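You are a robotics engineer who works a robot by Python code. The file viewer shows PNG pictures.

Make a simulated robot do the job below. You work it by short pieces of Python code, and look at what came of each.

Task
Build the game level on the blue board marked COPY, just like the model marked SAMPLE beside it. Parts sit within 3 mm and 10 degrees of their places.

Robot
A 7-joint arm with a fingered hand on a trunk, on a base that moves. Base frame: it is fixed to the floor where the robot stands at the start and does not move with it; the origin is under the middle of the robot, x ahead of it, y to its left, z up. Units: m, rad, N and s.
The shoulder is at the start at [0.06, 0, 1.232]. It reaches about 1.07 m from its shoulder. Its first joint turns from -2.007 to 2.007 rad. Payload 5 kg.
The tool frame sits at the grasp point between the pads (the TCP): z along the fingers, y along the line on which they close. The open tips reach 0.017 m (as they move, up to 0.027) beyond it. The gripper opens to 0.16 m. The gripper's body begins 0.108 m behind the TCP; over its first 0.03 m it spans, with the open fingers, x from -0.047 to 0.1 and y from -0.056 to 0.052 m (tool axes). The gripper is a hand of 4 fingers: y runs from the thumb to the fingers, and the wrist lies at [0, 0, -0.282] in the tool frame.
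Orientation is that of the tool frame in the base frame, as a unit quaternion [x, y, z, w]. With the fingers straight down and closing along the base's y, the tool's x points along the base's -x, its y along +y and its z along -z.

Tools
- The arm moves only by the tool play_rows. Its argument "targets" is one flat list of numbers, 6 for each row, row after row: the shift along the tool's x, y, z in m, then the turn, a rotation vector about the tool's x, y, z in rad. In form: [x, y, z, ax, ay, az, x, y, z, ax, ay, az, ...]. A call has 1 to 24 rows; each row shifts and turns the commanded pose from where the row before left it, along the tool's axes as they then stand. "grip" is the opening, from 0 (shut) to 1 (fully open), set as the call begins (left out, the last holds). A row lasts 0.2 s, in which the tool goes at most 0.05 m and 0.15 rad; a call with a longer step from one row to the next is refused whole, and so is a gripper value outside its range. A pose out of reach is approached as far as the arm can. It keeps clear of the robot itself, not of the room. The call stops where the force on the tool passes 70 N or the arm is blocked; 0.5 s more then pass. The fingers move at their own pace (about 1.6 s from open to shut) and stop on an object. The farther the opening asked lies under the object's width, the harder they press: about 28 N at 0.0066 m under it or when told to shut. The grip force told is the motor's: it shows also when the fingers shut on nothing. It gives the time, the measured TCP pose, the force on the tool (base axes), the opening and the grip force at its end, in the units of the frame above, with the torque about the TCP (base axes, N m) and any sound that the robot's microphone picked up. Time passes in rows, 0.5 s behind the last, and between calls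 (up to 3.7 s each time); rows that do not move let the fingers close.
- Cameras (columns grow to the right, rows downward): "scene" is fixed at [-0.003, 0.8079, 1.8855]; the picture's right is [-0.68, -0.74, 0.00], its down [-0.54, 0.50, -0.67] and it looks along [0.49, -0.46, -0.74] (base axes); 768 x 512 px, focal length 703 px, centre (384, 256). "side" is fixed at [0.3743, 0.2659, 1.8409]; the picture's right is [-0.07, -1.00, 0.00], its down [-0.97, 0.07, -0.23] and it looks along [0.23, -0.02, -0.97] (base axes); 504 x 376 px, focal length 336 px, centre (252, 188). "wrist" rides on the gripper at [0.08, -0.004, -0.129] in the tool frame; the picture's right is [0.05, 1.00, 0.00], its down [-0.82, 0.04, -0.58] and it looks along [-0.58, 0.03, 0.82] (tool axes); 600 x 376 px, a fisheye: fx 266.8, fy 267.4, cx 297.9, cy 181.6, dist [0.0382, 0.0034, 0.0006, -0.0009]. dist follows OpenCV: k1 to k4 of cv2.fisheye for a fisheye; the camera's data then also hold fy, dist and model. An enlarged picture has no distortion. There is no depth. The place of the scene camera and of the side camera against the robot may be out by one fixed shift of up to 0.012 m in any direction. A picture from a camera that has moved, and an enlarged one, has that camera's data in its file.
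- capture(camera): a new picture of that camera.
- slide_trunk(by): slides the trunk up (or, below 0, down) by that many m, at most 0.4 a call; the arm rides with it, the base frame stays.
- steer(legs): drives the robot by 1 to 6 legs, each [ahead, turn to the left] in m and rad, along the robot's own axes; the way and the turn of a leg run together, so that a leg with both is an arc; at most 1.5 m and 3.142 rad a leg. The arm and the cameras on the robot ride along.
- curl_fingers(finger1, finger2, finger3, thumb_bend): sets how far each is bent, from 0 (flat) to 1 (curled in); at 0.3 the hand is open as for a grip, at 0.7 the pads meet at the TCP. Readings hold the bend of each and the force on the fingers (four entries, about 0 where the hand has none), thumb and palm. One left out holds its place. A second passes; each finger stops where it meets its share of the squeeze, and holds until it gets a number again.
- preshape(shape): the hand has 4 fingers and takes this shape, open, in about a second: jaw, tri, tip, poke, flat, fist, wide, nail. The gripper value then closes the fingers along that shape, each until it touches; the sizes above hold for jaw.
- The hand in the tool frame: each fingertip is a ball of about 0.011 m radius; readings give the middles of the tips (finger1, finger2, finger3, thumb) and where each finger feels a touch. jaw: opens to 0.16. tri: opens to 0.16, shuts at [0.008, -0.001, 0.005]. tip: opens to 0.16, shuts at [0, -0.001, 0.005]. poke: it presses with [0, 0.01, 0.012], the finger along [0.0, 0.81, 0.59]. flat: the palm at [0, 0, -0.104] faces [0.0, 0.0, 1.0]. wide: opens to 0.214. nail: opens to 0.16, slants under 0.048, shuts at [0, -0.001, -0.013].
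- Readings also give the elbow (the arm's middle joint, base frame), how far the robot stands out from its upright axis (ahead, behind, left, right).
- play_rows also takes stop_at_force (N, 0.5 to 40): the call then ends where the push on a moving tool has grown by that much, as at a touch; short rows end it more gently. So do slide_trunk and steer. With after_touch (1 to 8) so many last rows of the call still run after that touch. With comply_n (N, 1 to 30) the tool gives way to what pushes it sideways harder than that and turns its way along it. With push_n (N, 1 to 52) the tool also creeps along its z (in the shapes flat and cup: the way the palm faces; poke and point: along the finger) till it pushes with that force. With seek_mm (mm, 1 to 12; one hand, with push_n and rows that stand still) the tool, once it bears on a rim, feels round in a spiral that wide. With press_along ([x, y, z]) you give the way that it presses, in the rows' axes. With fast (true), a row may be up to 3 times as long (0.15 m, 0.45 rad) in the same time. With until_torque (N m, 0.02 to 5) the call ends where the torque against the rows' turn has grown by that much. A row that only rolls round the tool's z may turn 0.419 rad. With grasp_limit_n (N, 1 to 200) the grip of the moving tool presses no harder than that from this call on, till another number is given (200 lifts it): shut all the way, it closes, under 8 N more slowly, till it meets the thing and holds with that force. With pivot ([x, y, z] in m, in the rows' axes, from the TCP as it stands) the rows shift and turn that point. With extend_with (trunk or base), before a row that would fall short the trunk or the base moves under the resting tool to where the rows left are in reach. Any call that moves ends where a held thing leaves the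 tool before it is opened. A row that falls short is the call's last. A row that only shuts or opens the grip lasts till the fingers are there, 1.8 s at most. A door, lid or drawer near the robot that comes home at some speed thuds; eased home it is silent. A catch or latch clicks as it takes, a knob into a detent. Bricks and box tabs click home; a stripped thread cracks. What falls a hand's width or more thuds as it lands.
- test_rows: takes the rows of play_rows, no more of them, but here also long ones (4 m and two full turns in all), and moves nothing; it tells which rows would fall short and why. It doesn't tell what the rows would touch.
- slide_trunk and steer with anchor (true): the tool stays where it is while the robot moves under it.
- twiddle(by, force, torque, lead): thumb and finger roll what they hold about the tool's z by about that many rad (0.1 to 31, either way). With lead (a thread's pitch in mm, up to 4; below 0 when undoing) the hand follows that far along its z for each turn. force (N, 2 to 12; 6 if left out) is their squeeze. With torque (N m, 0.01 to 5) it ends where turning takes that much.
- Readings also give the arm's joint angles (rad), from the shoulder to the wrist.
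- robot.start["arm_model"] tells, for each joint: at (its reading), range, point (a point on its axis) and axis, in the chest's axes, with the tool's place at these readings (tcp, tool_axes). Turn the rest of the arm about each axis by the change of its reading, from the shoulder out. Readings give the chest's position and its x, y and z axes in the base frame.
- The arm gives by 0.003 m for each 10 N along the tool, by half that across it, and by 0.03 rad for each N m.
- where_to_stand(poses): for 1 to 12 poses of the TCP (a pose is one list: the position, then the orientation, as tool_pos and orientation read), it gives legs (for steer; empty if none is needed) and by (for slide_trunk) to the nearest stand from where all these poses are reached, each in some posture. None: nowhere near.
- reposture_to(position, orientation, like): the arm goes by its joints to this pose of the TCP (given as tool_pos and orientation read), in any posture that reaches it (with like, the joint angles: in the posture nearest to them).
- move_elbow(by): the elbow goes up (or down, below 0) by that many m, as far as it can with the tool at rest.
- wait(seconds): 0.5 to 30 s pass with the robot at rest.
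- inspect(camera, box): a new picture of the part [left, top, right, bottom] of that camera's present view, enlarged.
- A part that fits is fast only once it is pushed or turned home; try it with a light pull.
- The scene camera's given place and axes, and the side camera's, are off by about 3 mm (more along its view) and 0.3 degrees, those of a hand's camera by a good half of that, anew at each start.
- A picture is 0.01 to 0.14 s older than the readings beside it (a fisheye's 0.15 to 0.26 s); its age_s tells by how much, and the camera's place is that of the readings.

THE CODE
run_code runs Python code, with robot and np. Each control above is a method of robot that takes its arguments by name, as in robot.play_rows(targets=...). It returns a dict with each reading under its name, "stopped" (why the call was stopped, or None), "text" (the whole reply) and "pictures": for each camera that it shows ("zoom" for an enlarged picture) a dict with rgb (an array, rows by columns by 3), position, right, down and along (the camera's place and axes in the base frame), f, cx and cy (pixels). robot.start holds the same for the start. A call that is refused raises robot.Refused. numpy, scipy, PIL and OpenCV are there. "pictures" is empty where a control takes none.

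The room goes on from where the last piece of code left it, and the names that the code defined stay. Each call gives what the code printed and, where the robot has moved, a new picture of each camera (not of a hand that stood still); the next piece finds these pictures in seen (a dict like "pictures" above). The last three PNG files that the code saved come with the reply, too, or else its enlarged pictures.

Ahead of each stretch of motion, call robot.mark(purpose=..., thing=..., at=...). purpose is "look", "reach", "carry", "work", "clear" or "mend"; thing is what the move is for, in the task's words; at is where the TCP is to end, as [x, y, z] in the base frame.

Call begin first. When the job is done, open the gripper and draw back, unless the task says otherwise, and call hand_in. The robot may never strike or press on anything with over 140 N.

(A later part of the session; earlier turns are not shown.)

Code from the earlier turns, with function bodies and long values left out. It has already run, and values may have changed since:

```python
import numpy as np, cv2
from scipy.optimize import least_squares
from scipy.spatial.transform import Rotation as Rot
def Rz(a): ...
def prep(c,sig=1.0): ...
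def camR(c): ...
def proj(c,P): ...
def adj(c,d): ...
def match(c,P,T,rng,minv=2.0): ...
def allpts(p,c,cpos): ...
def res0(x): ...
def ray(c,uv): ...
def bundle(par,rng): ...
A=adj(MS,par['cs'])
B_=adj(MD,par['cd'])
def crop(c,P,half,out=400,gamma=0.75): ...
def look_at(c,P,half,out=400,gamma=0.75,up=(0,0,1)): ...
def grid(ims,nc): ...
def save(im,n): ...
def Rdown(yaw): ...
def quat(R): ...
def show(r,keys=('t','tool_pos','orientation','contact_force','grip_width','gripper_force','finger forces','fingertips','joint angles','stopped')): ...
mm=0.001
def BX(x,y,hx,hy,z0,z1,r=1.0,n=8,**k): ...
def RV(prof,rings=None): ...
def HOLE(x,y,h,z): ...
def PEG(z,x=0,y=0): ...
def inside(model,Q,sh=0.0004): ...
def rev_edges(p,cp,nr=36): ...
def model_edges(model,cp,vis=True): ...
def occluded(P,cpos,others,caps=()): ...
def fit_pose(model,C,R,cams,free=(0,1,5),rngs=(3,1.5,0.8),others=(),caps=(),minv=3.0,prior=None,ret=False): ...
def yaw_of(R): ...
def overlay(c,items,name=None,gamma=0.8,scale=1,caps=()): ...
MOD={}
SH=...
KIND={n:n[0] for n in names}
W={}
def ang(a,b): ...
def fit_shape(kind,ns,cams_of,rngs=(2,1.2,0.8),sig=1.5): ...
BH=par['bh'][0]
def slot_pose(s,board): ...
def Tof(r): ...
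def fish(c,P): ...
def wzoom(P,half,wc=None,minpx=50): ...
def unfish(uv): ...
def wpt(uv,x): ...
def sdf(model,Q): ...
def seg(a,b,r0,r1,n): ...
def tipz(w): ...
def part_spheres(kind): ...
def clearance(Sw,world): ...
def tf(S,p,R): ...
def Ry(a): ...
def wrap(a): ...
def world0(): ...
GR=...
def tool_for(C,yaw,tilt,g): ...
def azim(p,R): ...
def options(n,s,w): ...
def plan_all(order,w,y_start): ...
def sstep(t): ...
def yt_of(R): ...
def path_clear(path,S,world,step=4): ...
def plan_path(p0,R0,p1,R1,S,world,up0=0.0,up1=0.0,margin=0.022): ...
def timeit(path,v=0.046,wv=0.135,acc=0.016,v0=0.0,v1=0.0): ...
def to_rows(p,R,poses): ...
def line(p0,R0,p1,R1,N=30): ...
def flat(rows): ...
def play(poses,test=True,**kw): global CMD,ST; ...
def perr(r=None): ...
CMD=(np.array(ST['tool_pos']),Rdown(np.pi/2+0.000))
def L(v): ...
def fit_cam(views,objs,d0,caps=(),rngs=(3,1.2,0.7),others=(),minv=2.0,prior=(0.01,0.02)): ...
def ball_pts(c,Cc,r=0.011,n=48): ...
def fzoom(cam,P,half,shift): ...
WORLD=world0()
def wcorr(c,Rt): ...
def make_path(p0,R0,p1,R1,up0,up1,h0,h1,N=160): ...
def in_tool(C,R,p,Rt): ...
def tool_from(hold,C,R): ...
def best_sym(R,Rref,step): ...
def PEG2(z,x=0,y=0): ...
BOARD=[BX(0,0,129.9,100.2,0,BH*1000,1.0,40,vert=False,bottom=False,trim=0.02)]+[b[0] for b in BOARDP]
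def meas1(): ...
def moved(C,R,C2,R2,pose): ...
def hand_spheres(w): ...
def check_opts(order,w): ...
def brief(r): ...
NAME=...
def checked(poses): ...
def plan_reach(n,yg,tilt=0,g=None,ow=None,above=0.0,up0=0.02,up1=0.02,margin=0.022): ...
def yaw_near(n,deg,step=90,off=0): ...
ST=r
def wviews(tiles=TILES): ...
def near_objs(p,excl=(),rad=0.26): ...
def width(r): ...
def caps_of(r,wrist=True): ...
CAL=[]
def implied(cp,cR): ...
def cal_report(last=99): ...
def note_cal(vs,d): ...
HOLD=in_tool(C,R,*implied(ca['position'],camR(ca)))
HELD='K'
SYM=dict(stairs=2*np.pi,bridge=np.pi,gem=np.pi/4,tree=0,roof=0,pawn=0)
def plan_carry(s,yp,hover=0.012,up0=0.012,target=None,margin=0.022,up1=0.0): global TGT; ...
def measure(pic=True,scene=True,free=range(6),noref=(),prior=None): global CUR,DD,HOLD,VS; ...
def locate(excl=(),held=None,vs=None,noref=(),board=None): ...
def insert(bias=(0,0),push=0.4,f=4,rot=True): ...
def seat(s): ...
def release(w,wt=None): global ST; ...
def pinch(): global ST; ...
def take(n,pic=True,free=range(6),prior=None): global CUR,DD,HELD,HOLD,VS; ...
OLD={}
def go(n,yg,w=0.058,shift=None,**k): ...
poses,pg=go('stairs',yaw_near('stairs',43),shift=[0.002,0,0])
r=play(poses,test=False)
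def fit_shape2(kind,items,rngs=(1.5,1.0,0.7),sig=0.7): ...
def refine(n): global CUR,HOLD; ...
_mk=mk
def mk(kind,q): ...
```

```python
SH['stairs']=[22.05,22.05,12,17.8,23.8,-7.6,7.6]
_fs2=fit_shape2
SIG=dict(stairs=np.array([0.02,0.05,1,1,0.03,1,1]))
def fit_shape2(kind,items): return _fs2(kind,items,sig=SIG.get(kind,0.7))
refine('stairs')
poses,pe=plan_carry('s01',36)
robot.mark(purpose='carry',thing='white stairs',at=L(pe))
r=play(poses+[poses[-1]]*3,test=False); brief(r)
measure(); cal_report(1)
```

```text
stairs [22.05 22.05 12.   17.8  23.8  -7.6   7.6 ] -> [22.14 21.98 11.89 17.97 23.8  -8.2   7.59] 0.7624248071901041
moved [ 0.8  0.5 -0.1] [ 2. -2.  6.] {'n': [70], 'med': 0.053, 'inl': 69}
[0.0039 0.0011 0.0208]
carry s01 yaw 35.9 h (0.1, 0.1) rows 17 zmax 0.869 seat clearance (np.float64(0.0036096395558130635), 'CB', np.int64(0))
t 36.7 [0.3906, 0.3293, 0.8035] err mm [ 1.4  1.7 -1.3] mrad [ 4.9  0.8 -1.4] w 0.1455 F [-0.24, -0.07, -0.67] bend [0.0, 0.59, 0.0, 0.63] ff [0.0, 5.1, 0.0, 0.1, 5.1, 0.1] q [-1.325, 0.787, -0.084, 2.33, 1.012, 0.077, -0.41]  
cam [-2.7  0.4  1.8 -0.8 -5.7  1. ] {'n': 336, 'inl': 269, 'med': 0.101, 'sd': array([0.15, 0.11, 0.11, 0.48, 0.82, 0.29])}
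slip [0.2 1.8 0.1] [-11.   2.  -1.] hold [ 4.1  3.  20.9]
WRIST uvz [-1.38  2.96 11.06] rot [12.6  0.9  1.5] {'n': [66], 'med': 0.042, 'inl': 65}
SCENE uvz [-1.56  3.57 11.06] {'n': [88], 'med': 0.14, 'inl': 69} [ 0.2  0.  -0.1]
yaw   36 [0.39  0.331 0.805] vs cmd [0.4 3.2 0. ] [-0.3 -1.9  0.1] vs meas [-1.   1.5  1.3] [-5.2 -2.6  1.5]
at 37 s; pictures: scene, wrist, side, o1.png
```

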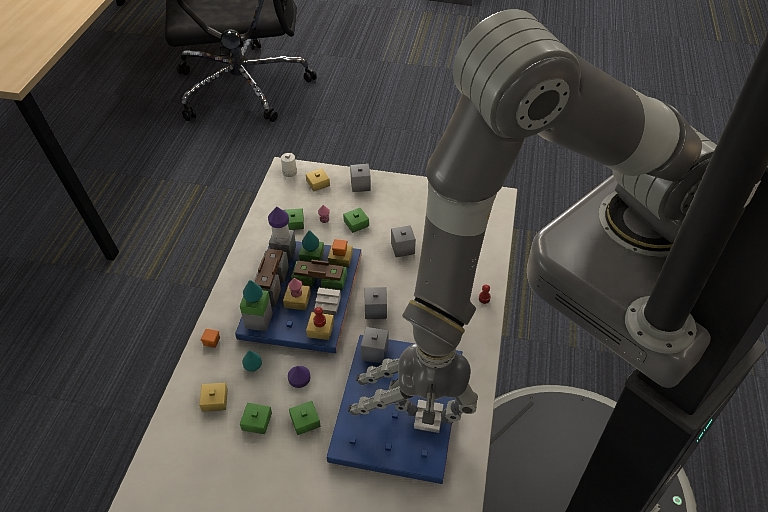

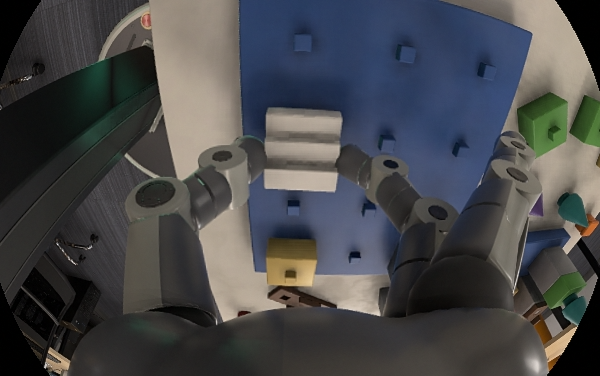

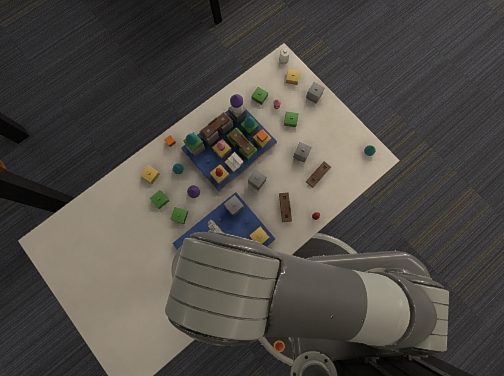

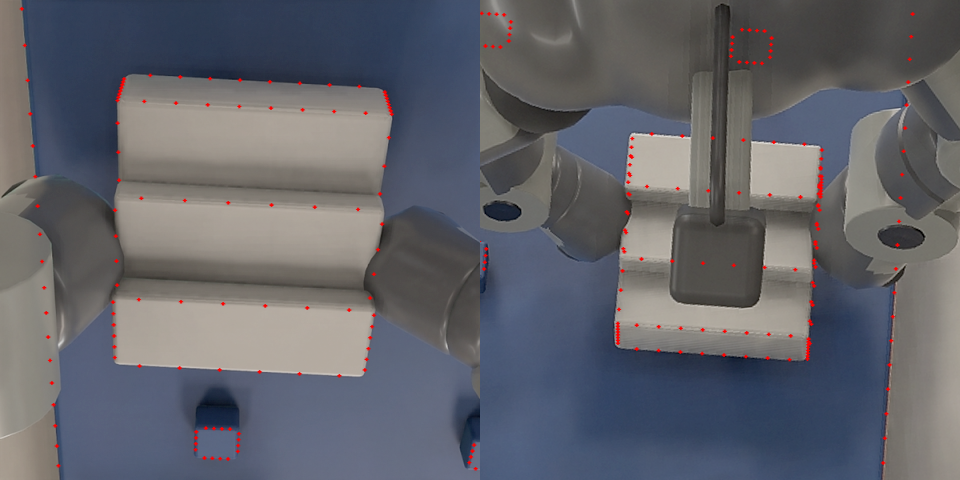

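```python
insert(bias=(0,-0.1)); measure(); cal_report(1)
```

```text
t 38.5 [0.3886, 0.3275, 0.7935] err mm [0.9 2.6 0.1] mrad [ 0.5  1.9 -0.1] w 0.1455 F [0.07, 0.24, 0.01] bend [0.0, 0.59, 0.0, 0.63] ff [0.0, 5.1, 0.0, 0.1, 5.2, 0.0] q [-1.302, 0.819, -0.063, 2.316, 1.014, 0.066, -0.414]  
cam [ 0.   1.2  0.9 -0.1 -1.9  1.6] {'n': 295, 'inl': 234, 'med': 0.134, 'sd': array([0.17, 0.19, 0.14, 0.65, 1.03, 0.5 ])}
slip [ 0.   0.1 -0. ] [-2.  2. -0.] hold [ 4.1  3.  20.8]
WRIST uvz [ 0.35 -0.36  0.21] rot [-0.5  0.5  0.6] {'n': [69], 'med': 0.041, 'inl': 68}
SCENE uvz [-0.19  0.15  0.21] {'n': [84], 'med': 0.134, 'inl': 65} [ 0.1  0.1 -0. ]
yaw   36 [0.388 0.328 0.794] vs cmd [0.4 2.7 0.6] [-2.9 -0.4  0.3] vs meas [-0.4  0.1  0.5] [-3.4 -2.3  0.4]
at 39 s; pictures: scene, wrist, side, o1.png
```

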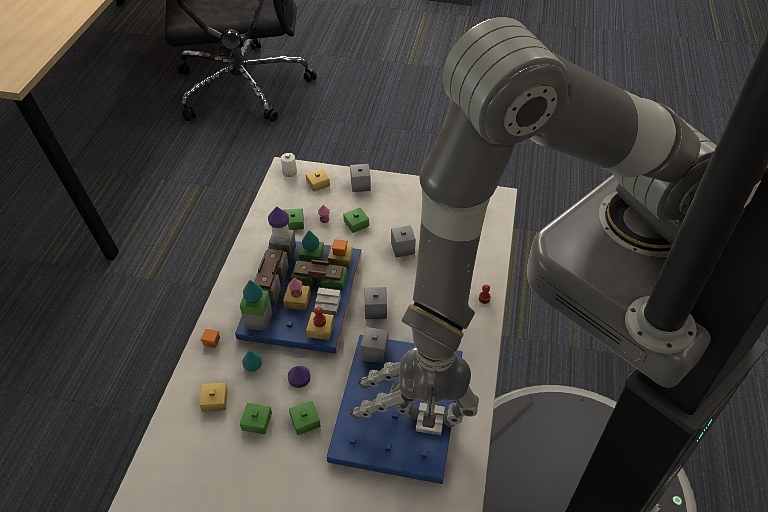

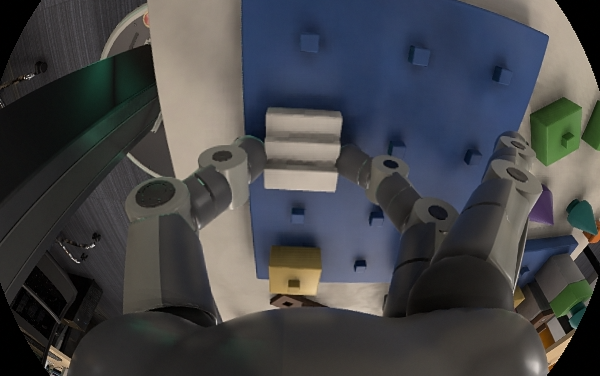

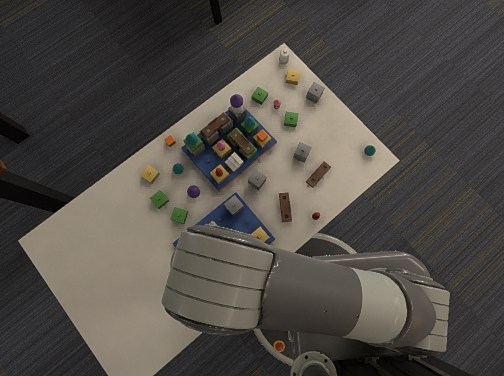

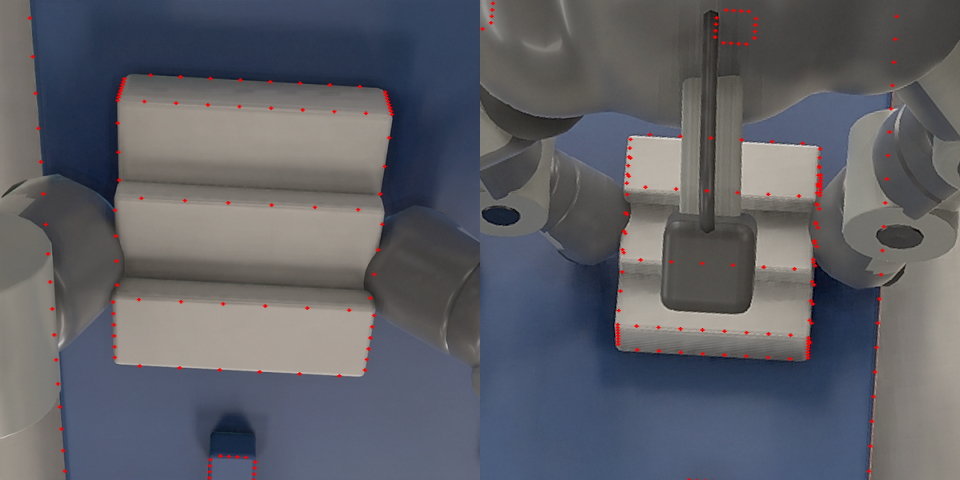

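```python
seat('s01')
import inspect as _i
PEGSLOT='g02'
def options(n,s,w):
    kd=KIND[n]; g=GR['peg' if s==PEGSLOT else kd]; _,C,R=w[n]; y0=yaw_of(R); Cs,Rs=slot_pose(s,w['CB'][1:]); ys=yaw_of(Rs)
    wo={a:b for a,b in w.items() if a!=n}
    rnd=kd in('tree','roof','pawn')
    rel={'stairs':[90,270],'bridge':[90,270],'tower':range(0,360,15),'gem':range(0,360,45)}.get(kd,range(0,360,15) if rnd else range(0,360,90))
    sym={'stairs':[0],'bridge':[0,180],'gem':range(0,360,45)}.get(kd,range(0,360,15) if rnd else range(0,360,90))
    out=[]; cache={}
    for a in rel:
        yg=y0+np.radians(a); ok=False
        for t in (0,4,-4,8,-8,12,-12,16,-16,20,-20):
            p,Rt=tool_for(C,yg,np.radians(t),g); az,d=azim(p,Rt)
            if 0.305<d<0.768: ok=True;break
        if not ok: continue
        yg=az+wrap(yg-az)
        if abs(yg-az)>np.radians(155): continue
        c1=clearance(tf(hand_spheres(g[0]+0.016)[0],p,Rt),wo)
        if c1[0]<0.004: continue
        for b in sym:
            key=(round((a+b)%360),t)
            if key not in cache:
                yp=ys+np.radians(a+b); p2,R2=tool_for(Cs,yp,np.radians(t),g); az2,d2=azim(p2,R2); yp=az2+wrap(yp-az2)
                S,npin=hand_spheres(g[0]+0.014); S=tf(S,p2,R2)
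                c2=clearance(S[[i for i in range(len(S)) if i not in(0,1,npin//2,npin//2+1)]],wo)
                S0=S[[0,1,npin//2,npin//2+1]].copy(); S0[:,2]+=0.006; c3=clearance(S0,wo)
                cache[key]=(yp,az2,min(c2,c3,key=lambda x:x[0]))
            yp,az2,c2=cache[key]
            if abs(yp-az2)>np.radians(155) or c2[0]<0.003: continue
            out.append(dict(yg=yg,yp=yp,tilt=t,c1=c1,c2=c2,qg=yg-az,qp=yp-az2))
    return out
ORDER=[('Y3','y00'),('G4','g13'),('Y1','y11'),('G1','g12'),('G3','g02'),('K1','k22'),('K3','k21'),('K4','k20'),('G2','g20'),
 ('b1','bf'),('gem','gem'),('tree1','t13'),('chest','chest'),('pawn','pawn'),('b2','bb'),('tree2','t20'),('tower','tower'),('roof','roof')]
PLAN=plan_all(ORDER,WORLD,np.radians(36))
```

```text
Y3 y00 4 yg 52 yp 36 tilt 0 c1 15 G3 c2 11 CB q -3 -43
G4 g13 2 yg -20 yp -54 tilt 0 c1 10 tree2 c2 12 CB q -81 -103
Y1 y11 2 yg 74 yp 126 tilt -4 c1 12 K1 c2 11 CB q 68 58
G1 g12 1 yg -36 yp 36 tilt 0 c1 4 S_k23 c2 7 k23_ q -52 -22
G3 g02 6 yg 37 yp 126 tilt 0 c1 77 roof c2 13 s01_ q -22 64
K1 k22 4 yg 54 yp 36 tilt 0 c1 31 tower c2 10 g12_ q 54 -19
K3 k21 6 yg -30 yp 36 tilt 0 c1 34 G2 c2 10 y11_ q -38 -26
K4 k20 2 yg -41 yp 36 tilt 0 c1 8 S_y03 c2 30 CB q -72 -33
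G2 g20 8 yg -14 yp 36 tilt 0 c1 32 gem c2 18 k20_ q -22 -33
b1 bf 4 yg 44 yp 126 tilt 0 c1 45 SB c2 9 y00_ q 41 66
gem gem 10 yg 45 yp 126 tilt 0 c1 42 SB c2 7 g20_ q 33 60
tree1 t13 60 yg -0 yp -54 tilt 0 c1 241 SB c2 5 bf_ q 20 -103
chest chest 2 yg 34 yp -54 tilt 0 c1 4 SB c2 5 bf_ q -10 -106
pawn pawn 338 yg -60 yp -54 tilt -4 c1 47 b2 c2 13 bf_ q -71 -131
b2 bb 1 yg -88 yp 36 tilt 0 c1 40 t13_ c2 14 k21_ q -115 -23
tree2 t20 168 yg 75 yp 81 tilt 0 c1 15 SB c2 10 g20_ q 26 12
tower tower 22 yg 79 yp 81 tilt -20 c1 151 SB c2 26 bb_ q 70 21
roof roof 147 yg 75 yp 81 tilt 0 c1 22 SB c2 17 tower_ q 24 34
40.518186807382584
at 39 s; pictures: none, as the robot has not moved
```

```python
ORDER=[('Y3','y00'),('G4','g13'),('K1','k20'),('Y1','y11'),('G2','g12'),('G3','g02'),('K3','k22'),('K4','k21'),
 ('gem','gem'),('chest','chest'),('tree1','t13'),('b1','bf'),('pawn','pawn'),('b2','bb'),('G1','g20'),('tree2','t20'),('tower','tower'),('roof','roof')]
PLAN=plan_all(ORDER,WORLD,np.radians(36))
ORDER2=[('Y3','y00'),('G4','g13'),('K1','k20'),('Y1','y11'),('G2','g12'),('G3','g02'),('tree1','t13'),('gem','gem'),('K3','k22'),('K4','k21'),
 ('chest','chest'),('b1','bf'),('pawn','pawn'),('b2','bb'),('G1','g20'),('tree2','t20'),('tower','tower'),('roof','roof')]
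PLAN2=plan_all(ORDER2,WORLD,np.radians(36))
```

```text
Y3 y00 4 yg 52 yp 36 tilt 0 c1 15 G3 c2 11 CB q -3 -43
G4 g13 2 yg -20 yp -54 tilt 0 c1 10 tree2 c2 12 CB q -81 -103
K1 k20 16 yg -36 yp 36 tilt 0 c1 45 G2 c2 30 CB q -36 -33
Y1 y11 3 yg 74 yp 126 tilt -4 c1 27 G1 c2 10 k20_ q 68 58
G2 g12 2 yg -14 yp 36 tilt 0 c1 32 gem c2 7 k23_ q -22 -22
G3 g02 6 yg 37 yp -54 tilt 0 c1 77 roof c2 13 s01_ q -22 -116
K3 k22 3 yg -30 yp 36 tilt 0 c1 54 b1 c2 10 g12_ q -38 -19
K4 k21 2 yg -41 yp 36 tilt 0 c1 8 S_y03 c2 10 y11_ q -72 -26
gem gem 6 yg -0 yp 126 tilt 0 c1 15 G1 c2 11 y11_ q -12 60
chest chest 2 yg 124 yp -54 tilt 0 c1 21 S_t20 c2 10 y03_ q 80 -106
tree1 t13 120 yg -60 yp -69 tilt 0 c1 82 b1 c2 11 g12_ q -40 -118
b1 bf 4 yg -136 yp -54 tilt 0 c1 67 pawn c2 6 chest_ q -139 -114
pawn pawn 402 yg -60 yp -54 tilt -4 c1 47 b2 c2 13 bf_ q -71 -131
b2 bb 1 yg -88 yp 36 tilt 0 c1 40 t13_ c2 14 k21_ q -115 -23
G1 g20 8 yg -36 yp 36 tilt 0 c1 4 S_k23 c2 18 k20_ q -52 -33
tree2 t20 168 yg 75 yp 81 tilt 0 c1 15 SB c2 10 g20_ q 26 12
tower tower 22 yg 79 yp 81 tilt -20 c1 151 SB c2 26 bb_ q 70 21
roof roof 147 yg 75 yp 81 tilt 0 c1 22 SB c2 17 tower_ q 24 34
34.60513823790313
no option K4 k21
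Y3 y00 4 yg 52 yp 36 tilt 0 c1 15 G3 c2 11 CB q -3 -43
G4 g13 2 yg -20 yp -54 tilt 0 c1 10 tree2 c2 12 CB q -81 -103
K1 k20 16 yg -36 yp 36 tilt 0 c1 45 G2 c2 30 CB q -36 -33
Y1 y11 3 yg 74 yp 126 tilt -4 c1 27 G1 c2 10 k20_ q 68 58
G2 g12 2 yg -14 yp 36 tilt 0 c1 32 gem c2 7 k23_ q -22 -22
G3 g02 6 yg 37 yp -54 tilt 0 c1 77 roof c2 13 s01_ q -22 -116
tree1 t13 200 yg -45 yp -24 tilt 0 c1 256 SB c2 12 g13_ q -25 -73
gem gem 15 yg -0 yp 36 tilt 0 c1 15 G1 c2 11 y11_ q -12 -30
K3 k22 3 yg -30 yp 36 tilt 0 c1 54 b1 c2 10 g12_ q -38 -19
K4 k21 0 yg 34 yp -54 tilt 0 c1 4 SB c2 10 y03_ q -10 -106
chest chest 2 yg -136 yp -54 tilt 0 c1 67 pawn c2 6 chest_ q -139 -114
b1 bf 4 yg -60 yp -54 tilt -4 c1 47 b2 c2 13 bf_ q -71 -131
pawn pawn 402 yg -88 yp 36 tilt 0 c1 40 t13_ c2 14 k21_ q -115 -23
b2 bb 1 yg -36 yp 36 tilt 0 c1 4 S_k23 c2 18 k20_ q -52 -33
G1 g20 8 yg 75 yp 81 tilt 0 c1 15 SB c2 10 g20_ q 26 12
tree2 t20 168 yg 79 yp 81 tilt -20 c1 151 SB c2 26 bb_ q 70 21
tower tower 22 yg 75 yp 81 tilt 0 c1 22 SB c2 17 tower_ q 24 34
29.87822940788367
at 39 s; pictures: none, as the robot has not moved
```

```python
OFF=np.array([0.0004,0.0020,0.0008])
def fetch(n,deg,s,yp,w=0.060,tilt=0,wexp=None,yg=None,scene=True,**k):
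    poses,pg=go(n,yaw_near(n,deg) if yg is None else yg,w=w,tilt=tilt,**k)
    release(w)
    robot.mark(purpose='reach',thing=NAME[KIND[n]],at=L(pg))
    r=play(poses,test=False); brief(r)
    assert not r['stopped'] and max(r['finger forces'])<3,(r.get('touch'))
    r=pinch(); assert abs(width(r)-(wexp or GR[KIND[n]][0])+0.004)<0.005 and r['finger forces'][1]>2,width(r)
    info=take(n); assert info['inl']>40
    bring(s,yp,scene=scene)
def bring(s,yp,scene=True,**k):
    poses,pe=plan_carry(s,yp,**k)
    robot.mark(purpose='carry',thing=NAME[HELD],at=L(pe))
    r=play(poses+[poses[-1]]*3,test=False); brief(r); assert not r['stopped']
    measure(scene=scene); cal_report(1)
fetch('Y3',52,'y00',36)
```

```text
reach Y3 h (0.07, 0.07) rows 14 zmax 0.857 end clearance (np.float64(0.015075311149993482), 'G3')
open [-0.0004, 0.0398, 0.0063] [-0.0001, -0.0434, 0.0028] [0.1, 0.0, 0.0, 0.0, 0.1, 0.1]
t 42.8 [0.6966, 0.5813, 0.7723] err mm [ 1.5  1.4 -0.7] mrad [-5.   3.9 -5.6] w 0.1579 F [-0.1, -0.1, -0.3] bend [0.0, 0.55, 0.0, 0.55] ff [0.0, 0.1, 0.1, 0.0, 0.0, 0.0] q [-1.14, 1.417, -0.454, 0.873, 0.258, 1.117, -0.489]  
t 44.1 [0.6965, 0.5815, 0.7728] err mm [ 1.4  1.6 -0.2] mrad [-3.8  1.3 -5.6] w 0.1458 F [-0.11, -0.11, 0.07] bend [0.0, 0.59, 0.0, 0.62] ff [0.0, 3.8, 0.0, 0.1, 4.1, 0.0] q [-1.14, 1.415, -0.454, 0.878, 0.26, 1.114, -0.489]  
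[-0.0003, 0.0335, 0.0047] [0.0004, -0.0298, 0.0046] [None, [0.0, 0.0243, 0.0052], None, [0.0003, -0.0199, 0.0048]]
cam [  1.1   5.   -0.3 -13.1   9.6   2.6] {'n': 150, 'inl': 124, 'med': 0.128, 'sd': array([0.24, 0.37, 0.31, 2.64, 1.22, 0.75])}
moved [ 3.3  4.6 -0.5] [ 52. -29.  41.] {'n': [64], 'med': 0.145, 'inl': 49} hold [-0.2  3.1 21.6]
yaw   52 [0.697 0.585 0.772] vs cmd [ 1.9  4.7 -0.9] [-17.5  11.4  -1.2] vs meas [ 0.4  3.1 -0.7] [-13.7  10.2   4.3]
carry y00 yaw 33.5 h (0.07, 0.07) rows 14 zmax 0.849 seat clearance (np.float64(0.0017972516773711068), 'CB', np.int64(0))
t 47.5 [0.3519, 0.3828, 0.8046] err mm [ 2.2  2.  -1.2] mrad [-3.4  1.8  4.7] w 0.1456 F [-0.09, -0.06, -0.47] bend [0.0, 0.59, 0.0, 0.62] ff [0.0, 3.8, 0.1, 0.1, 3.7, 0.0] q [-1.62, 0.845, -0.29, 2.169, 0.801, 0.396, -0.152]  
cam [-0.1  0.4  1.7  0.4  0.8 -1.3] {'n': 258, 'inl': 241, 'med': 0.063, 'sd': array([0.2 , 0.13, 0.15, 0.71, 1.04, 0.37])}
slip [-0.2 -0.6  1. ] [69. -4. 43.] hold [-0.4  2.5 22.6]
WRIST uvz [-0.75  0.42 11.42] rot [-74.1  -5.8 -41. ] {'n': [74], 'med': 0.026, 'inl': 68}
SCENE uvz [-1.84  0.69 11.42] {'n': [65], 'med': 0.096, 'inl': 57} [0.1 0.2 0. ]
yaw   34 [0.35  0.384 0.807] vs cmd [0.8 3.5 1.2] [-4.2  3.3  2.9] vs meas [-1.4  1.5  2.4] [-0.8  1.5 -1.8]
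at 48 s; pictures: scene, wrist, side, o1.png
```

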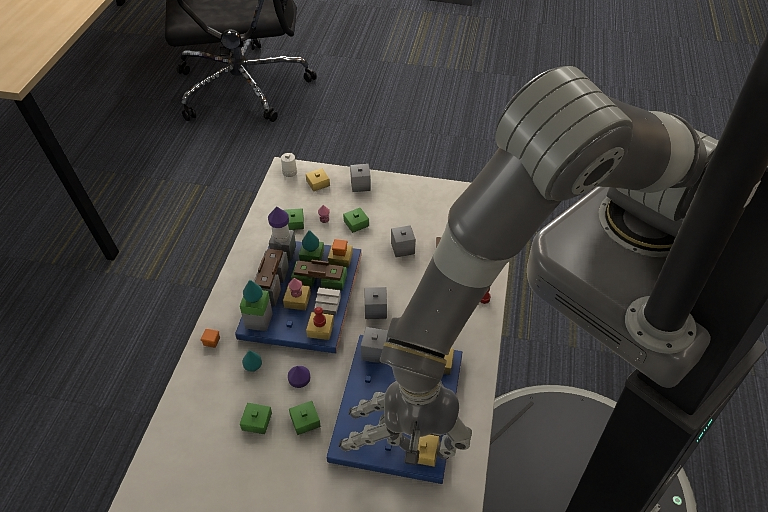

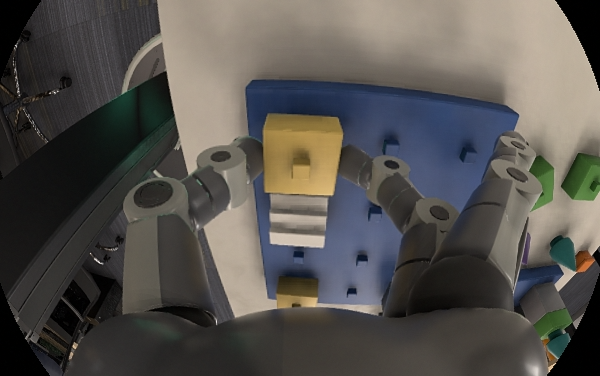

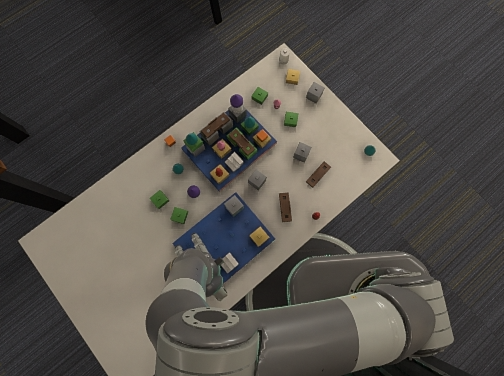

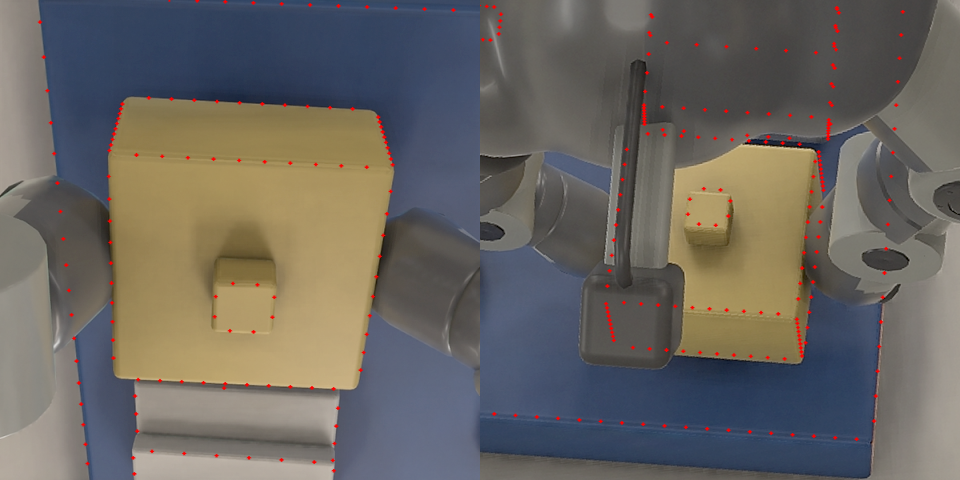

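```python
def align(z=0.0102,bias=(0,0),n=3,scene=True,**k):
    C,R=CUR; Cs,Rs=TGT; Rc=WORLD['CB'][2]
    if not SYM.get(HELD,1): Rs=best_sym(Rs,R,0)
    p1,R1=moved(C,R,Cs+Rc@np.array([bias[0]*mm,bias[1]*mm,z]),Rs,CMD)
    ln=line(*CMD,p1,R1,101); poses=[ln[int(100*sstep((i+1)/n))] for i in range(n)]
    r=play(poses+[poses[-1]]*3,test=False); brief(r); measure(scene=scene,**k)
def take(n,pic=True,free=range(6),prior=np.array([.003,.003,.002,.004,.004,.02])):
    "pose of the pinched part in the hand"
    global HOLD,HELD,VS,DD,CUR
    HELD=KIND[n]; p,Rt=Tof(ST); vs=wviews(); ob=list(near_objs(p,[n]).values()); caps=caps_of(ST); best=None
    use=[vs[-1]] if HELD!='bridge' else vs
    # the part in the camera's own frame, from several starts
    C0,R0=WORLD[n][1:]; ym=(ST['fingertips'][1][1]+ST['fingertips'][3][1])/2
    for dx,dy in((0,None),(0,0),(0.002,0),(-0.002,0)):
        Cg=C0+[0.0005,0,-0.0015]+Rt[:,0]*dx
        if dy is not None: Cg=Cg+Rt[:,1]*(ym-(Cg-p)@Rt[:,1])
        C,R,info=fit_pose(MOD[HELD],Cg,R0,use,free=free,caps=caps,others=ob,rngs=(3,1.5,0.7),minv=1.5,prior=prior)
        if best is None or info['inl']>best[2]['inl']: best=(C,R,info)
        if info['inl']>0.9*sum(info['n']): break
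    C,R,info=best; VS,DD=vs,np.zeros(6)
    HOLD=in_tool(C,R,*implied(vs[-1]['position'],camR(vs[-1]))); CUR=(C,R)
    print('moved',((C-C0)*1000).round(1),(Rot.from_matrix(R@R0.T).as_rotvec()*1000).round(0),info,'hold',(HOLD[0]*1000).round(1))
    im=overlay(vs[-1],[(MOD[HELD],C,R)],gamma=0.7,scale=0.7); save(im if pic else im[:8,:8],'o1.png')
    OLD[n]=WORLD.pop(n); return info
robot.mark(purpose='carry',thing='yellow block',at=L(tool_from(HOLD,*TGT)[0]))
align()
```

```text
t 48.8 [0.3505, 0.3816, 0.8042] err mm [ 1.8  2.8 -0.1] mrad [-2.1  1.5  1.4] w 0.1456 F [-0.21, 0.11, -0.38] bend [0.0, 0.59, 0.0, 0.62] ff [0.0, 3.8, 0.1, 0.1, 3.8, 0.0] q [-1.599, 0.822, -0.225, 2.222, 0.883, 0.237, -0.178]  
cam [ 5.8 -3.8  3.2 12.3 22.8 -3.2] {'n': 207, 'inl': 177, 'med': 0.064, 'sd': array([0.3 , 0.2 , 0.2 , 1.32, 1.61, 0.41])}
slip [ 0.  0. -0.] [-1. -0.  0.] hold [-0.4  2.6 22.6]
WRIST uvz [ 5.09 -0.01 10.63] rot [-10.5  22.   -3.9] {'n': [71], 'med': 0.028, 'inl': 68}
SCENE uvz [ 4.52  0.04 10.63] {'n': [57], 'med': 0.232, 'inl': 38} [ 0.1  0.2 -0. ]
at 49 s; pictures: scene, wrist, side, o1.png
```

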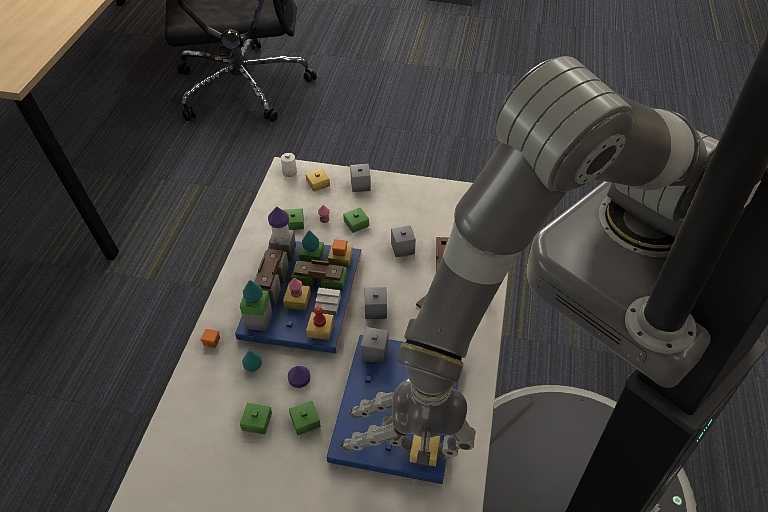

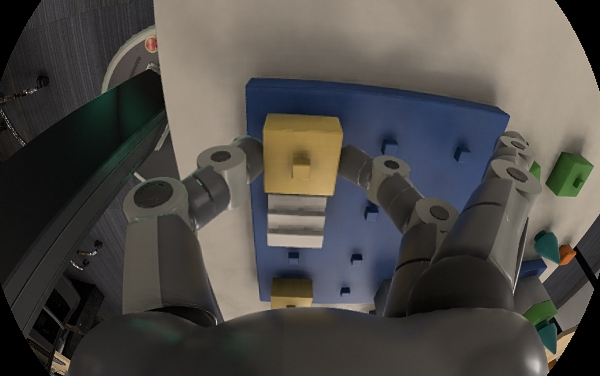

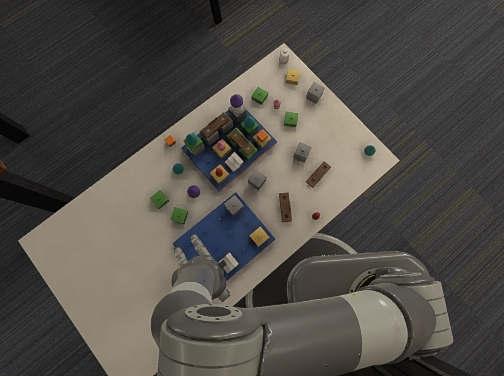

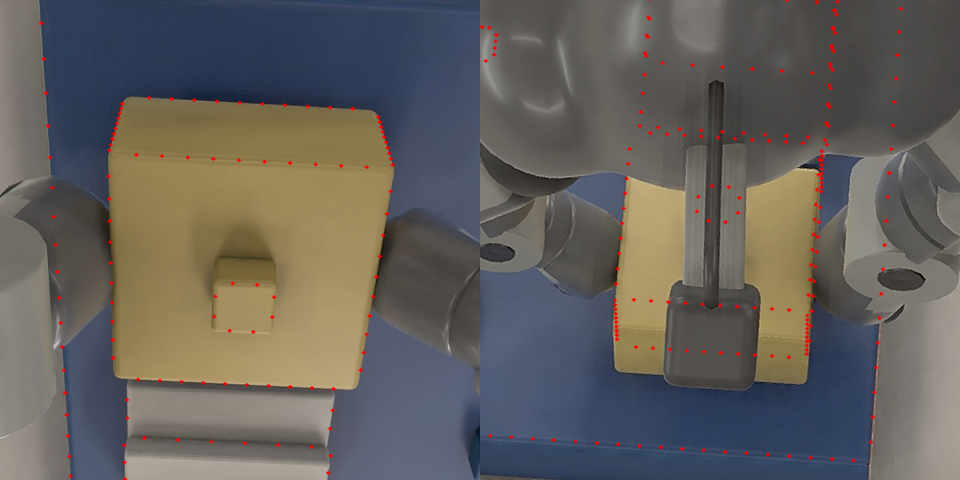

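```python
CAL.pop()
BOARD[0]=BX(0,0,129.9,100.2,0,BH*1000,1.0,40,vert=False,bottom=True,trim=0.02)
WORLD['CB']=(BOARD,)+WORLD['CB'][1:]
D0=np.array([-1.2,0.2,1.3,0,-2.5,1.2])*mm
def locate(excl=(),held=None,vs=None,noref=(),board=None):
    p,Rt=Tof(ST); vs=vs or wviews(); ob=near_objs(p,excl)
    if board is None: board=np.linalg.norm((p-WORLD['CB'][1])[:2])<0.14
    if board: noref=list(noref)+[n for n in ob if not(n=='CB' or n.endswith('_'))]
    oth=([held] if held else [])+[o for n,o in ob.items() if n in noref]; out=[]
    for k_,(dx,dy) in enumerate(((0,0),(1.5,0),(-1.5,0),(0,1.5),(0,-1.5))):
        d,info=fit_cam(vs,[o for n,o in ob.items() if n not in noref],D0+np.r_[dx*mm,dy*mm,0,0,0,0],caps_of(ST),rngs=(2.0,1.2,0.7),others=oth,minv=1.5,prior=(0.002,0.002))
        out.append((d,info))
        if info['inl']>0.78*info['n'] and np.abs(d-D0)[:3].max()<0.0025 and np.abs(d-D0)[3:].max()<0.007: break
    if len(out)>1: print('starts',[(i['inl'],i['n']) for d,i in out])
    d,info=max(out,key=lambda o:o[1]['inl'])
    return vs,d,info
measure(); cal_report(1)
```

```text
starts [(276, 321), (209, 273), (276, 321), (274, 319), (191, 231)]
cam [-0.3  1.8  1.2  1.   4.9  0.2] {'n': 321, 'inl': 276, 'med': 0.088, 'sd': array([0.19, 0.14, 0.14, 0.74, 0.99, 0.34])}
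slip [ 0. -0. -0.] [ 1. -0.  0.] hold [-0.4  2.5 22.6]
WRIST uvz [ 0.04 -0.2  10.25] rot [-3.5  2.3 -0.6] {'n': [72], 'med': 0.029, 'inl': 67}
SCENE uvz [-0.94 -0.06 10.25] {'n': [70], 'med': 0.093, 'inl': 58} [0. 0. 0.]
yaw   36 [0.349 0.382 0.806] vs cmd [0.6 3.3 1.4] [-4.6  7.9  2.4] vs meas [-1.2  0.5  1.5] [-2.5  6.4  1. ]
at 49 s; pictures: o1.png
```

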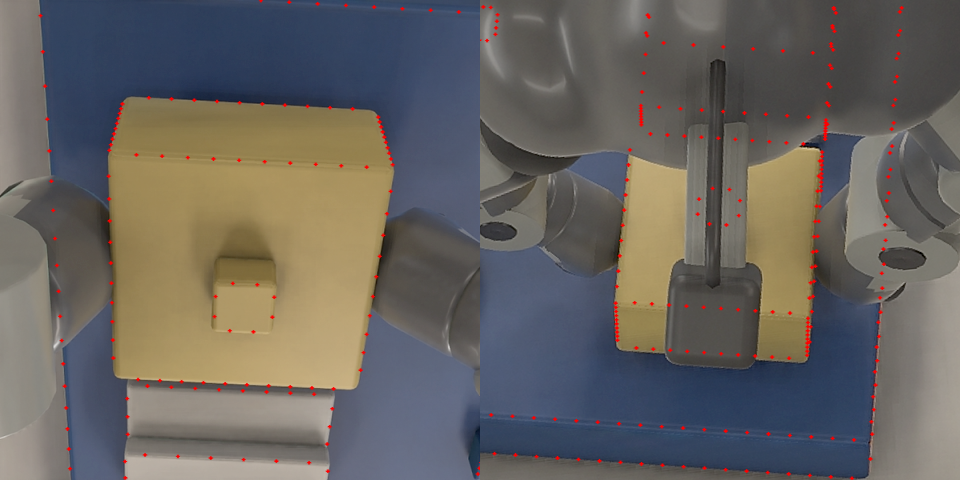

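```python
insert(bias=(0.35,0)); measure(); cal_report(1)
```

```text
t 50.6 [0.3519, 0.3812, 0.794] err mm [2.9 2.5 0.4] mrad [3.9 0.3 0.9] w 0.1456 F [0.2, 0.4, 1.24] bend [0.0, 0.59, 0.0, 0.62] ff [0.1, 4.1, 0.1, 0.0, 3.7, 0.0] q [-1.562, 0.843, -0.185, 2.217, 0.911, 0.188, -0.188]  
starts [(310, 341), (309, 340), (311, 341), (307, 341), (307, 340)]
cam [ 0.4  0.6  1.5  0.9  5.6 -0.5] {'n': 341, 'inl': 311, 'med': 0.09, 'sd': array([0.17, 0.15, 0.17, 0.96, 1.02, 0.36])}
slip [ 0.1 -0.1 -0.4] [6. 6. 0.] hold [-0.3  2.5 22.2]
WRIST uvz [0.43 0.39 0.42] rot [ 0.4 10.9 -1.2] {'n': [72], 'med': 0.028, 'inl': 68}
SCENE uvz [-0.54  0.4   0.42] {'n': [71], 'med': 0.11, 'inl': 62} [-0. -0. -0.]
yaw   36 [0.35  0.382 0.795] vs cmd [1.  3.3 1.9] [3.  5.  1.4] vs meas [-1.9  0.7  1.5] [-1.   4.7  0.5]
at 51 s; pictures: scene, wrist, side, o1.png
```

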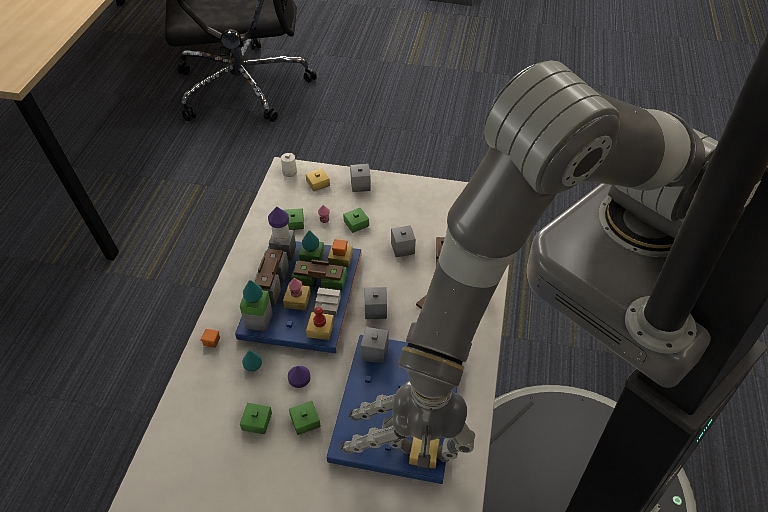

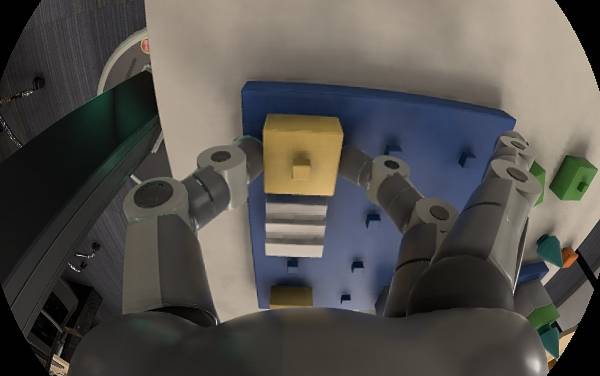

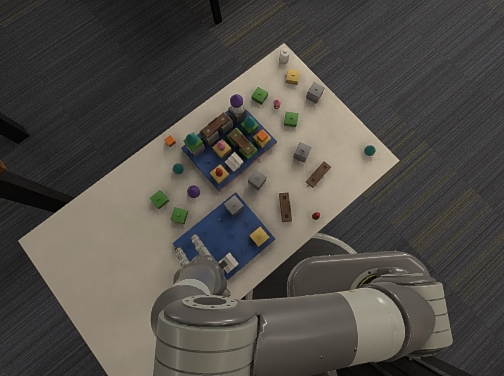

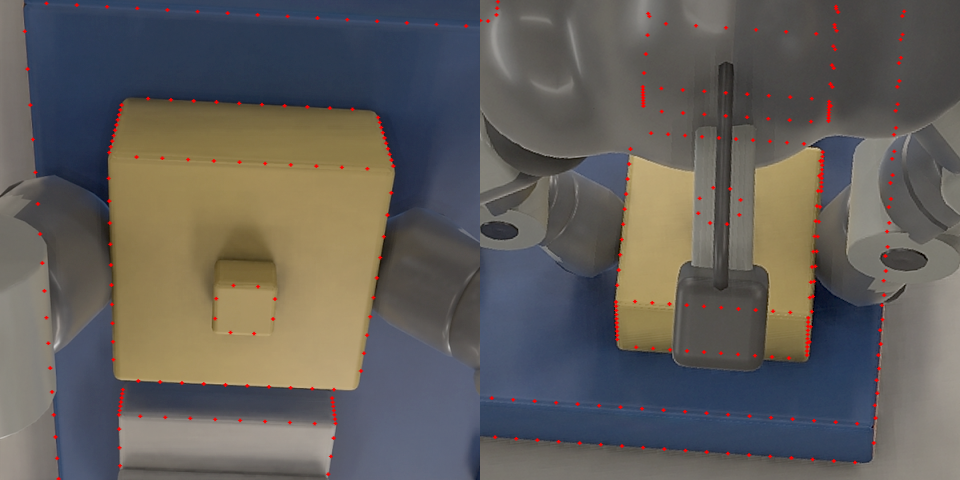

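```python
CUR=(CUR[0]-WORLD['CB'][2]@np.array([0.0004,0,0]),CUR[1]); seat('y00')
D0=np.array([-1.0,0.3,1.3,0,-1.0,1.0])*mm
fetch('G4',-20,'g13',-54)
```

```text
reach G4 h (0.07, 0.07) rows 12 zmax 0.857 end clearance (np.float64(0.009797250194776586), 'tree2')
open [0.0, 0.0405, 0.006] [-0.0007, -0.0426, 0.0036] [0.0, 0.0, 0.0, 0.0, 0.0, 0.0]
t 54.5 [0.5527, 0.486, 0.7729] err mm [ 3.3  1.7 -0.1] mrad [ 1.   5.6 -4.3] w 0.1579 F [0.2, 0.1, -0.3] bend [0.0, 0.55, 0.0, 0.55] ff [0.0, 0.0, 0.1, 0.0, 0.0, 0.0] q [-1.538, 1.19, -0.641, 1.656, 0.859, 0.803, 0.468]  
t 55.5 [0.5526, 0.486, 0.7733] err mm [3.2 1.7 0.3] mrad [ 1.   5.6 -3.2] w 0.1455 F [0.05, 0.22, 0.05] bend [0.0, 0.59, 0.0, 0.62] ff [0.0, 5.1, 0.0, 0.0, 5.2, 0.0] q [-1.538, 1.189, -0.639, 1.658, 0.859, 0.801, 0.468]  
[0.0, 0.0329, 0.0067] [-0.0001, -0.0293, 0.006] [None, [-0.0003, 0.0253, 0.0059], None, [-0.0002, -0.0192, 0.0047]]
moved [ 3.  -2.1  1.7] [-50.  -2.  -0.] {'n': [59], 'med': 0.101, 'inl': 54} hold [-0.3  2.7 19.8]
carry g13 yaw -54.1 h (0.1, 0.14) rows 11 zmax 0.886 seat clearance (np.float64(0.0019408980451384207), 'CB', np.int64(0))
t 58.4 [0.5117, 0.2688, 0.8055] err mm [2.1 0.9 1.6] mrad [-2.5  4.5  0. ] w 0.1446 F [0.24, 0.14, -0.46] bend [0.0, 0.59, 0.0, 0.63] ff [0.1, 5.2, 0.0, 0.0, 5.3, 0.1] q [-1.463, 0.935, -0.614, 2.351, 1.607, 0.576, 0.108]  
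starts [(239, 275), (238, 274), (223, 257), (242, 274), (233, 261)]
cam [2.9 1.3 1.9 0.8 7.8 2.7] {'n': 274, 'inl': 242, 'med': 0.081, 'sd': array([0.11, 0.13, 0.12, 0.87, 0.7 , 0.41])}
slip [-2.4  0.7  3.7] [13. 28.  1.] hold [-2.7  3.4 23.4]
WRIST uvz [ 1.91 -1.11  8.96] rot [15.2 19.9  3. ] {'n': [72], 'med': 0.044, 'inl': 63}
SCENE uvz [ 2.05 -1.    8.96] {'n': [41], 'med': 0.204, 'inl': 37} [-0.1  0.1 -0.1]
yaw  -54 [0.512 0.27  0.805] vs cmd [2.4 1.6 1.5] [-1.6 14.2  4.6] vs meas [ 0.3  0.8 -0.1] [0.9 9.7 4.6]
at 58 s; pictures: scene, wrist, side, o1.png
```

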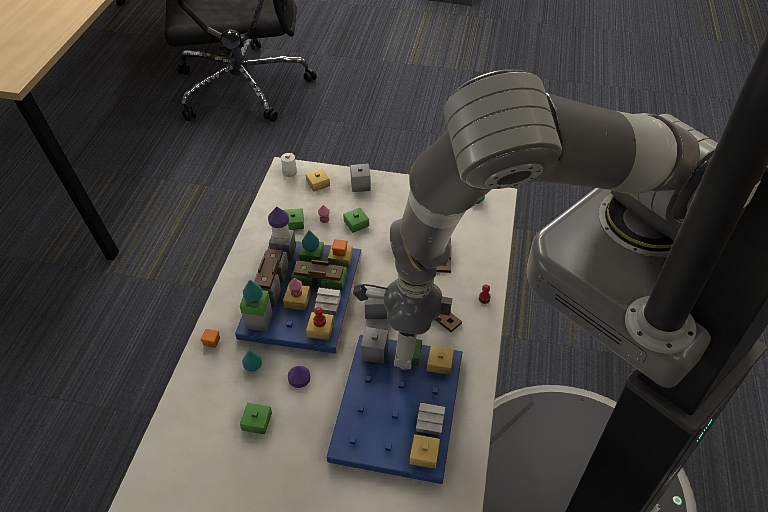

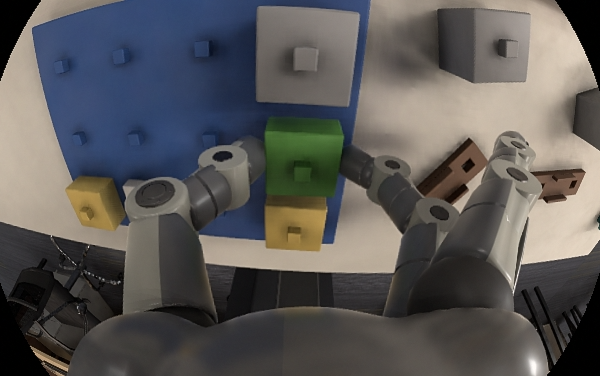

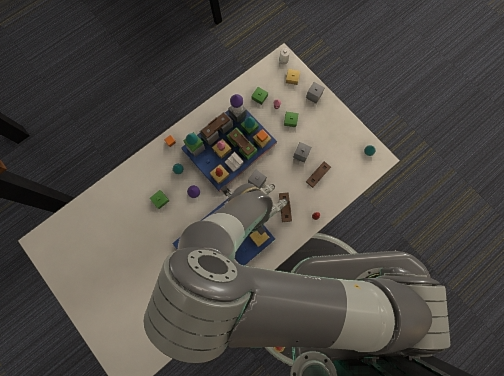

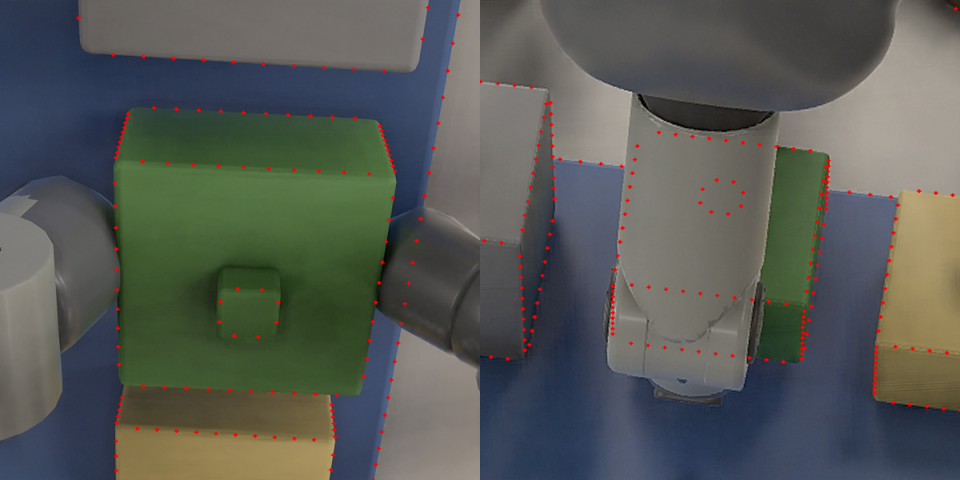

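```python
def fit_multi(model,C,R,cams,starts,**k):
    out=[]
    for s in starts:
        o=fit_pose(model,C+s,R,cams,ret=True,**k)
        # score on a common footing: strong edges within 0.15 mm
        sc=0
        for c,P,q,n,ppm in o[2].pop('M'):
            e=((proj(c,P@o[1].T+o[0])-q)*n).sum(1)/ppm; sc+=np.exp(-0.5*(e/0.12)**2).sum()
        o[2]['sc']=round(sc,1); out.append(o)
    return max(out,key=lambda o:o[2]['sc']),[o[2]['sc'] for o in out]
c=adj(VS[-1],DD); c['_im']=prep(VS[-1]); caps=[(a+DD[:3],b) for a,b in caps_of(ST)]
al=camR(c)[:,2]; dn=camR(c)[:,1]; Rc=WORLD['CB'][2]
for R0 in (CUR[1],TGT[1],Rot.from_rotvec(Rc@[0.0,0.015,0]).as_matrix()@TGT[1]):
    (C,R,info),sc=fit_multi(MOD['G'],CUR[0],R0,[c],[al*a*mm+dn*b*mm for a in(0,2,-2) for b in (0,0.7,-0.7)],free=range(6),caps=caps,rngs=(1.5,0.8,0.5),minv=1.0)
    print(((C-TGT[0])@Rc*1000).round(2),(Rot.from_matrix(R@TGT[1].T).as_rotvec()@Rc*1000).round(1),info,sc)
overlay(c,[(MOD['G'],C,R)],'o1.png',gamma=0.55,scale=1.6);
```

```text
[ 1.87 -0.83  9.13] [39.8 23.5  3.5] {'n': [73], 'med': 0.039, 'inl': 72, 'sc': np.float64(63.0)} [np.float64(55.9), np.float64(62.8), np.float64(58.0), np.float64(62.9), np.float64(62.7), np.float64(57.9), np.float64(58.2), np.float64(63.0), np.float64(58.0)]
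[ 1.87 -1.14  8.97] [11.3 23.   3.3] {'n': [73], 'med': 0.039, 'inl': 70, 'sc': np.float64(58.0)} [np.float64(58.0), np.float64(56.1), np.float64(56.8), np.float64(55.9), np.float64(56.1), np.float64(57.8), np.float64(57.9), np.float64(55.9), np.float64(56.6)]
[ 1.87 -0.83  9.13] [39.8 23.5  3.5] {'n': [73], 'med': 0.04, 'inl': 72, 'sc': np.float64(63.1)} [np.float64(57.9), np.float64(63.0), np.float64(57.8), np.float64(55.9), np.float64(62.7), np.float64(57.8), np.float64(57.8), np.float64(63.1), np.float64(57.9)]
at 58 s; pictures: o1.png
```

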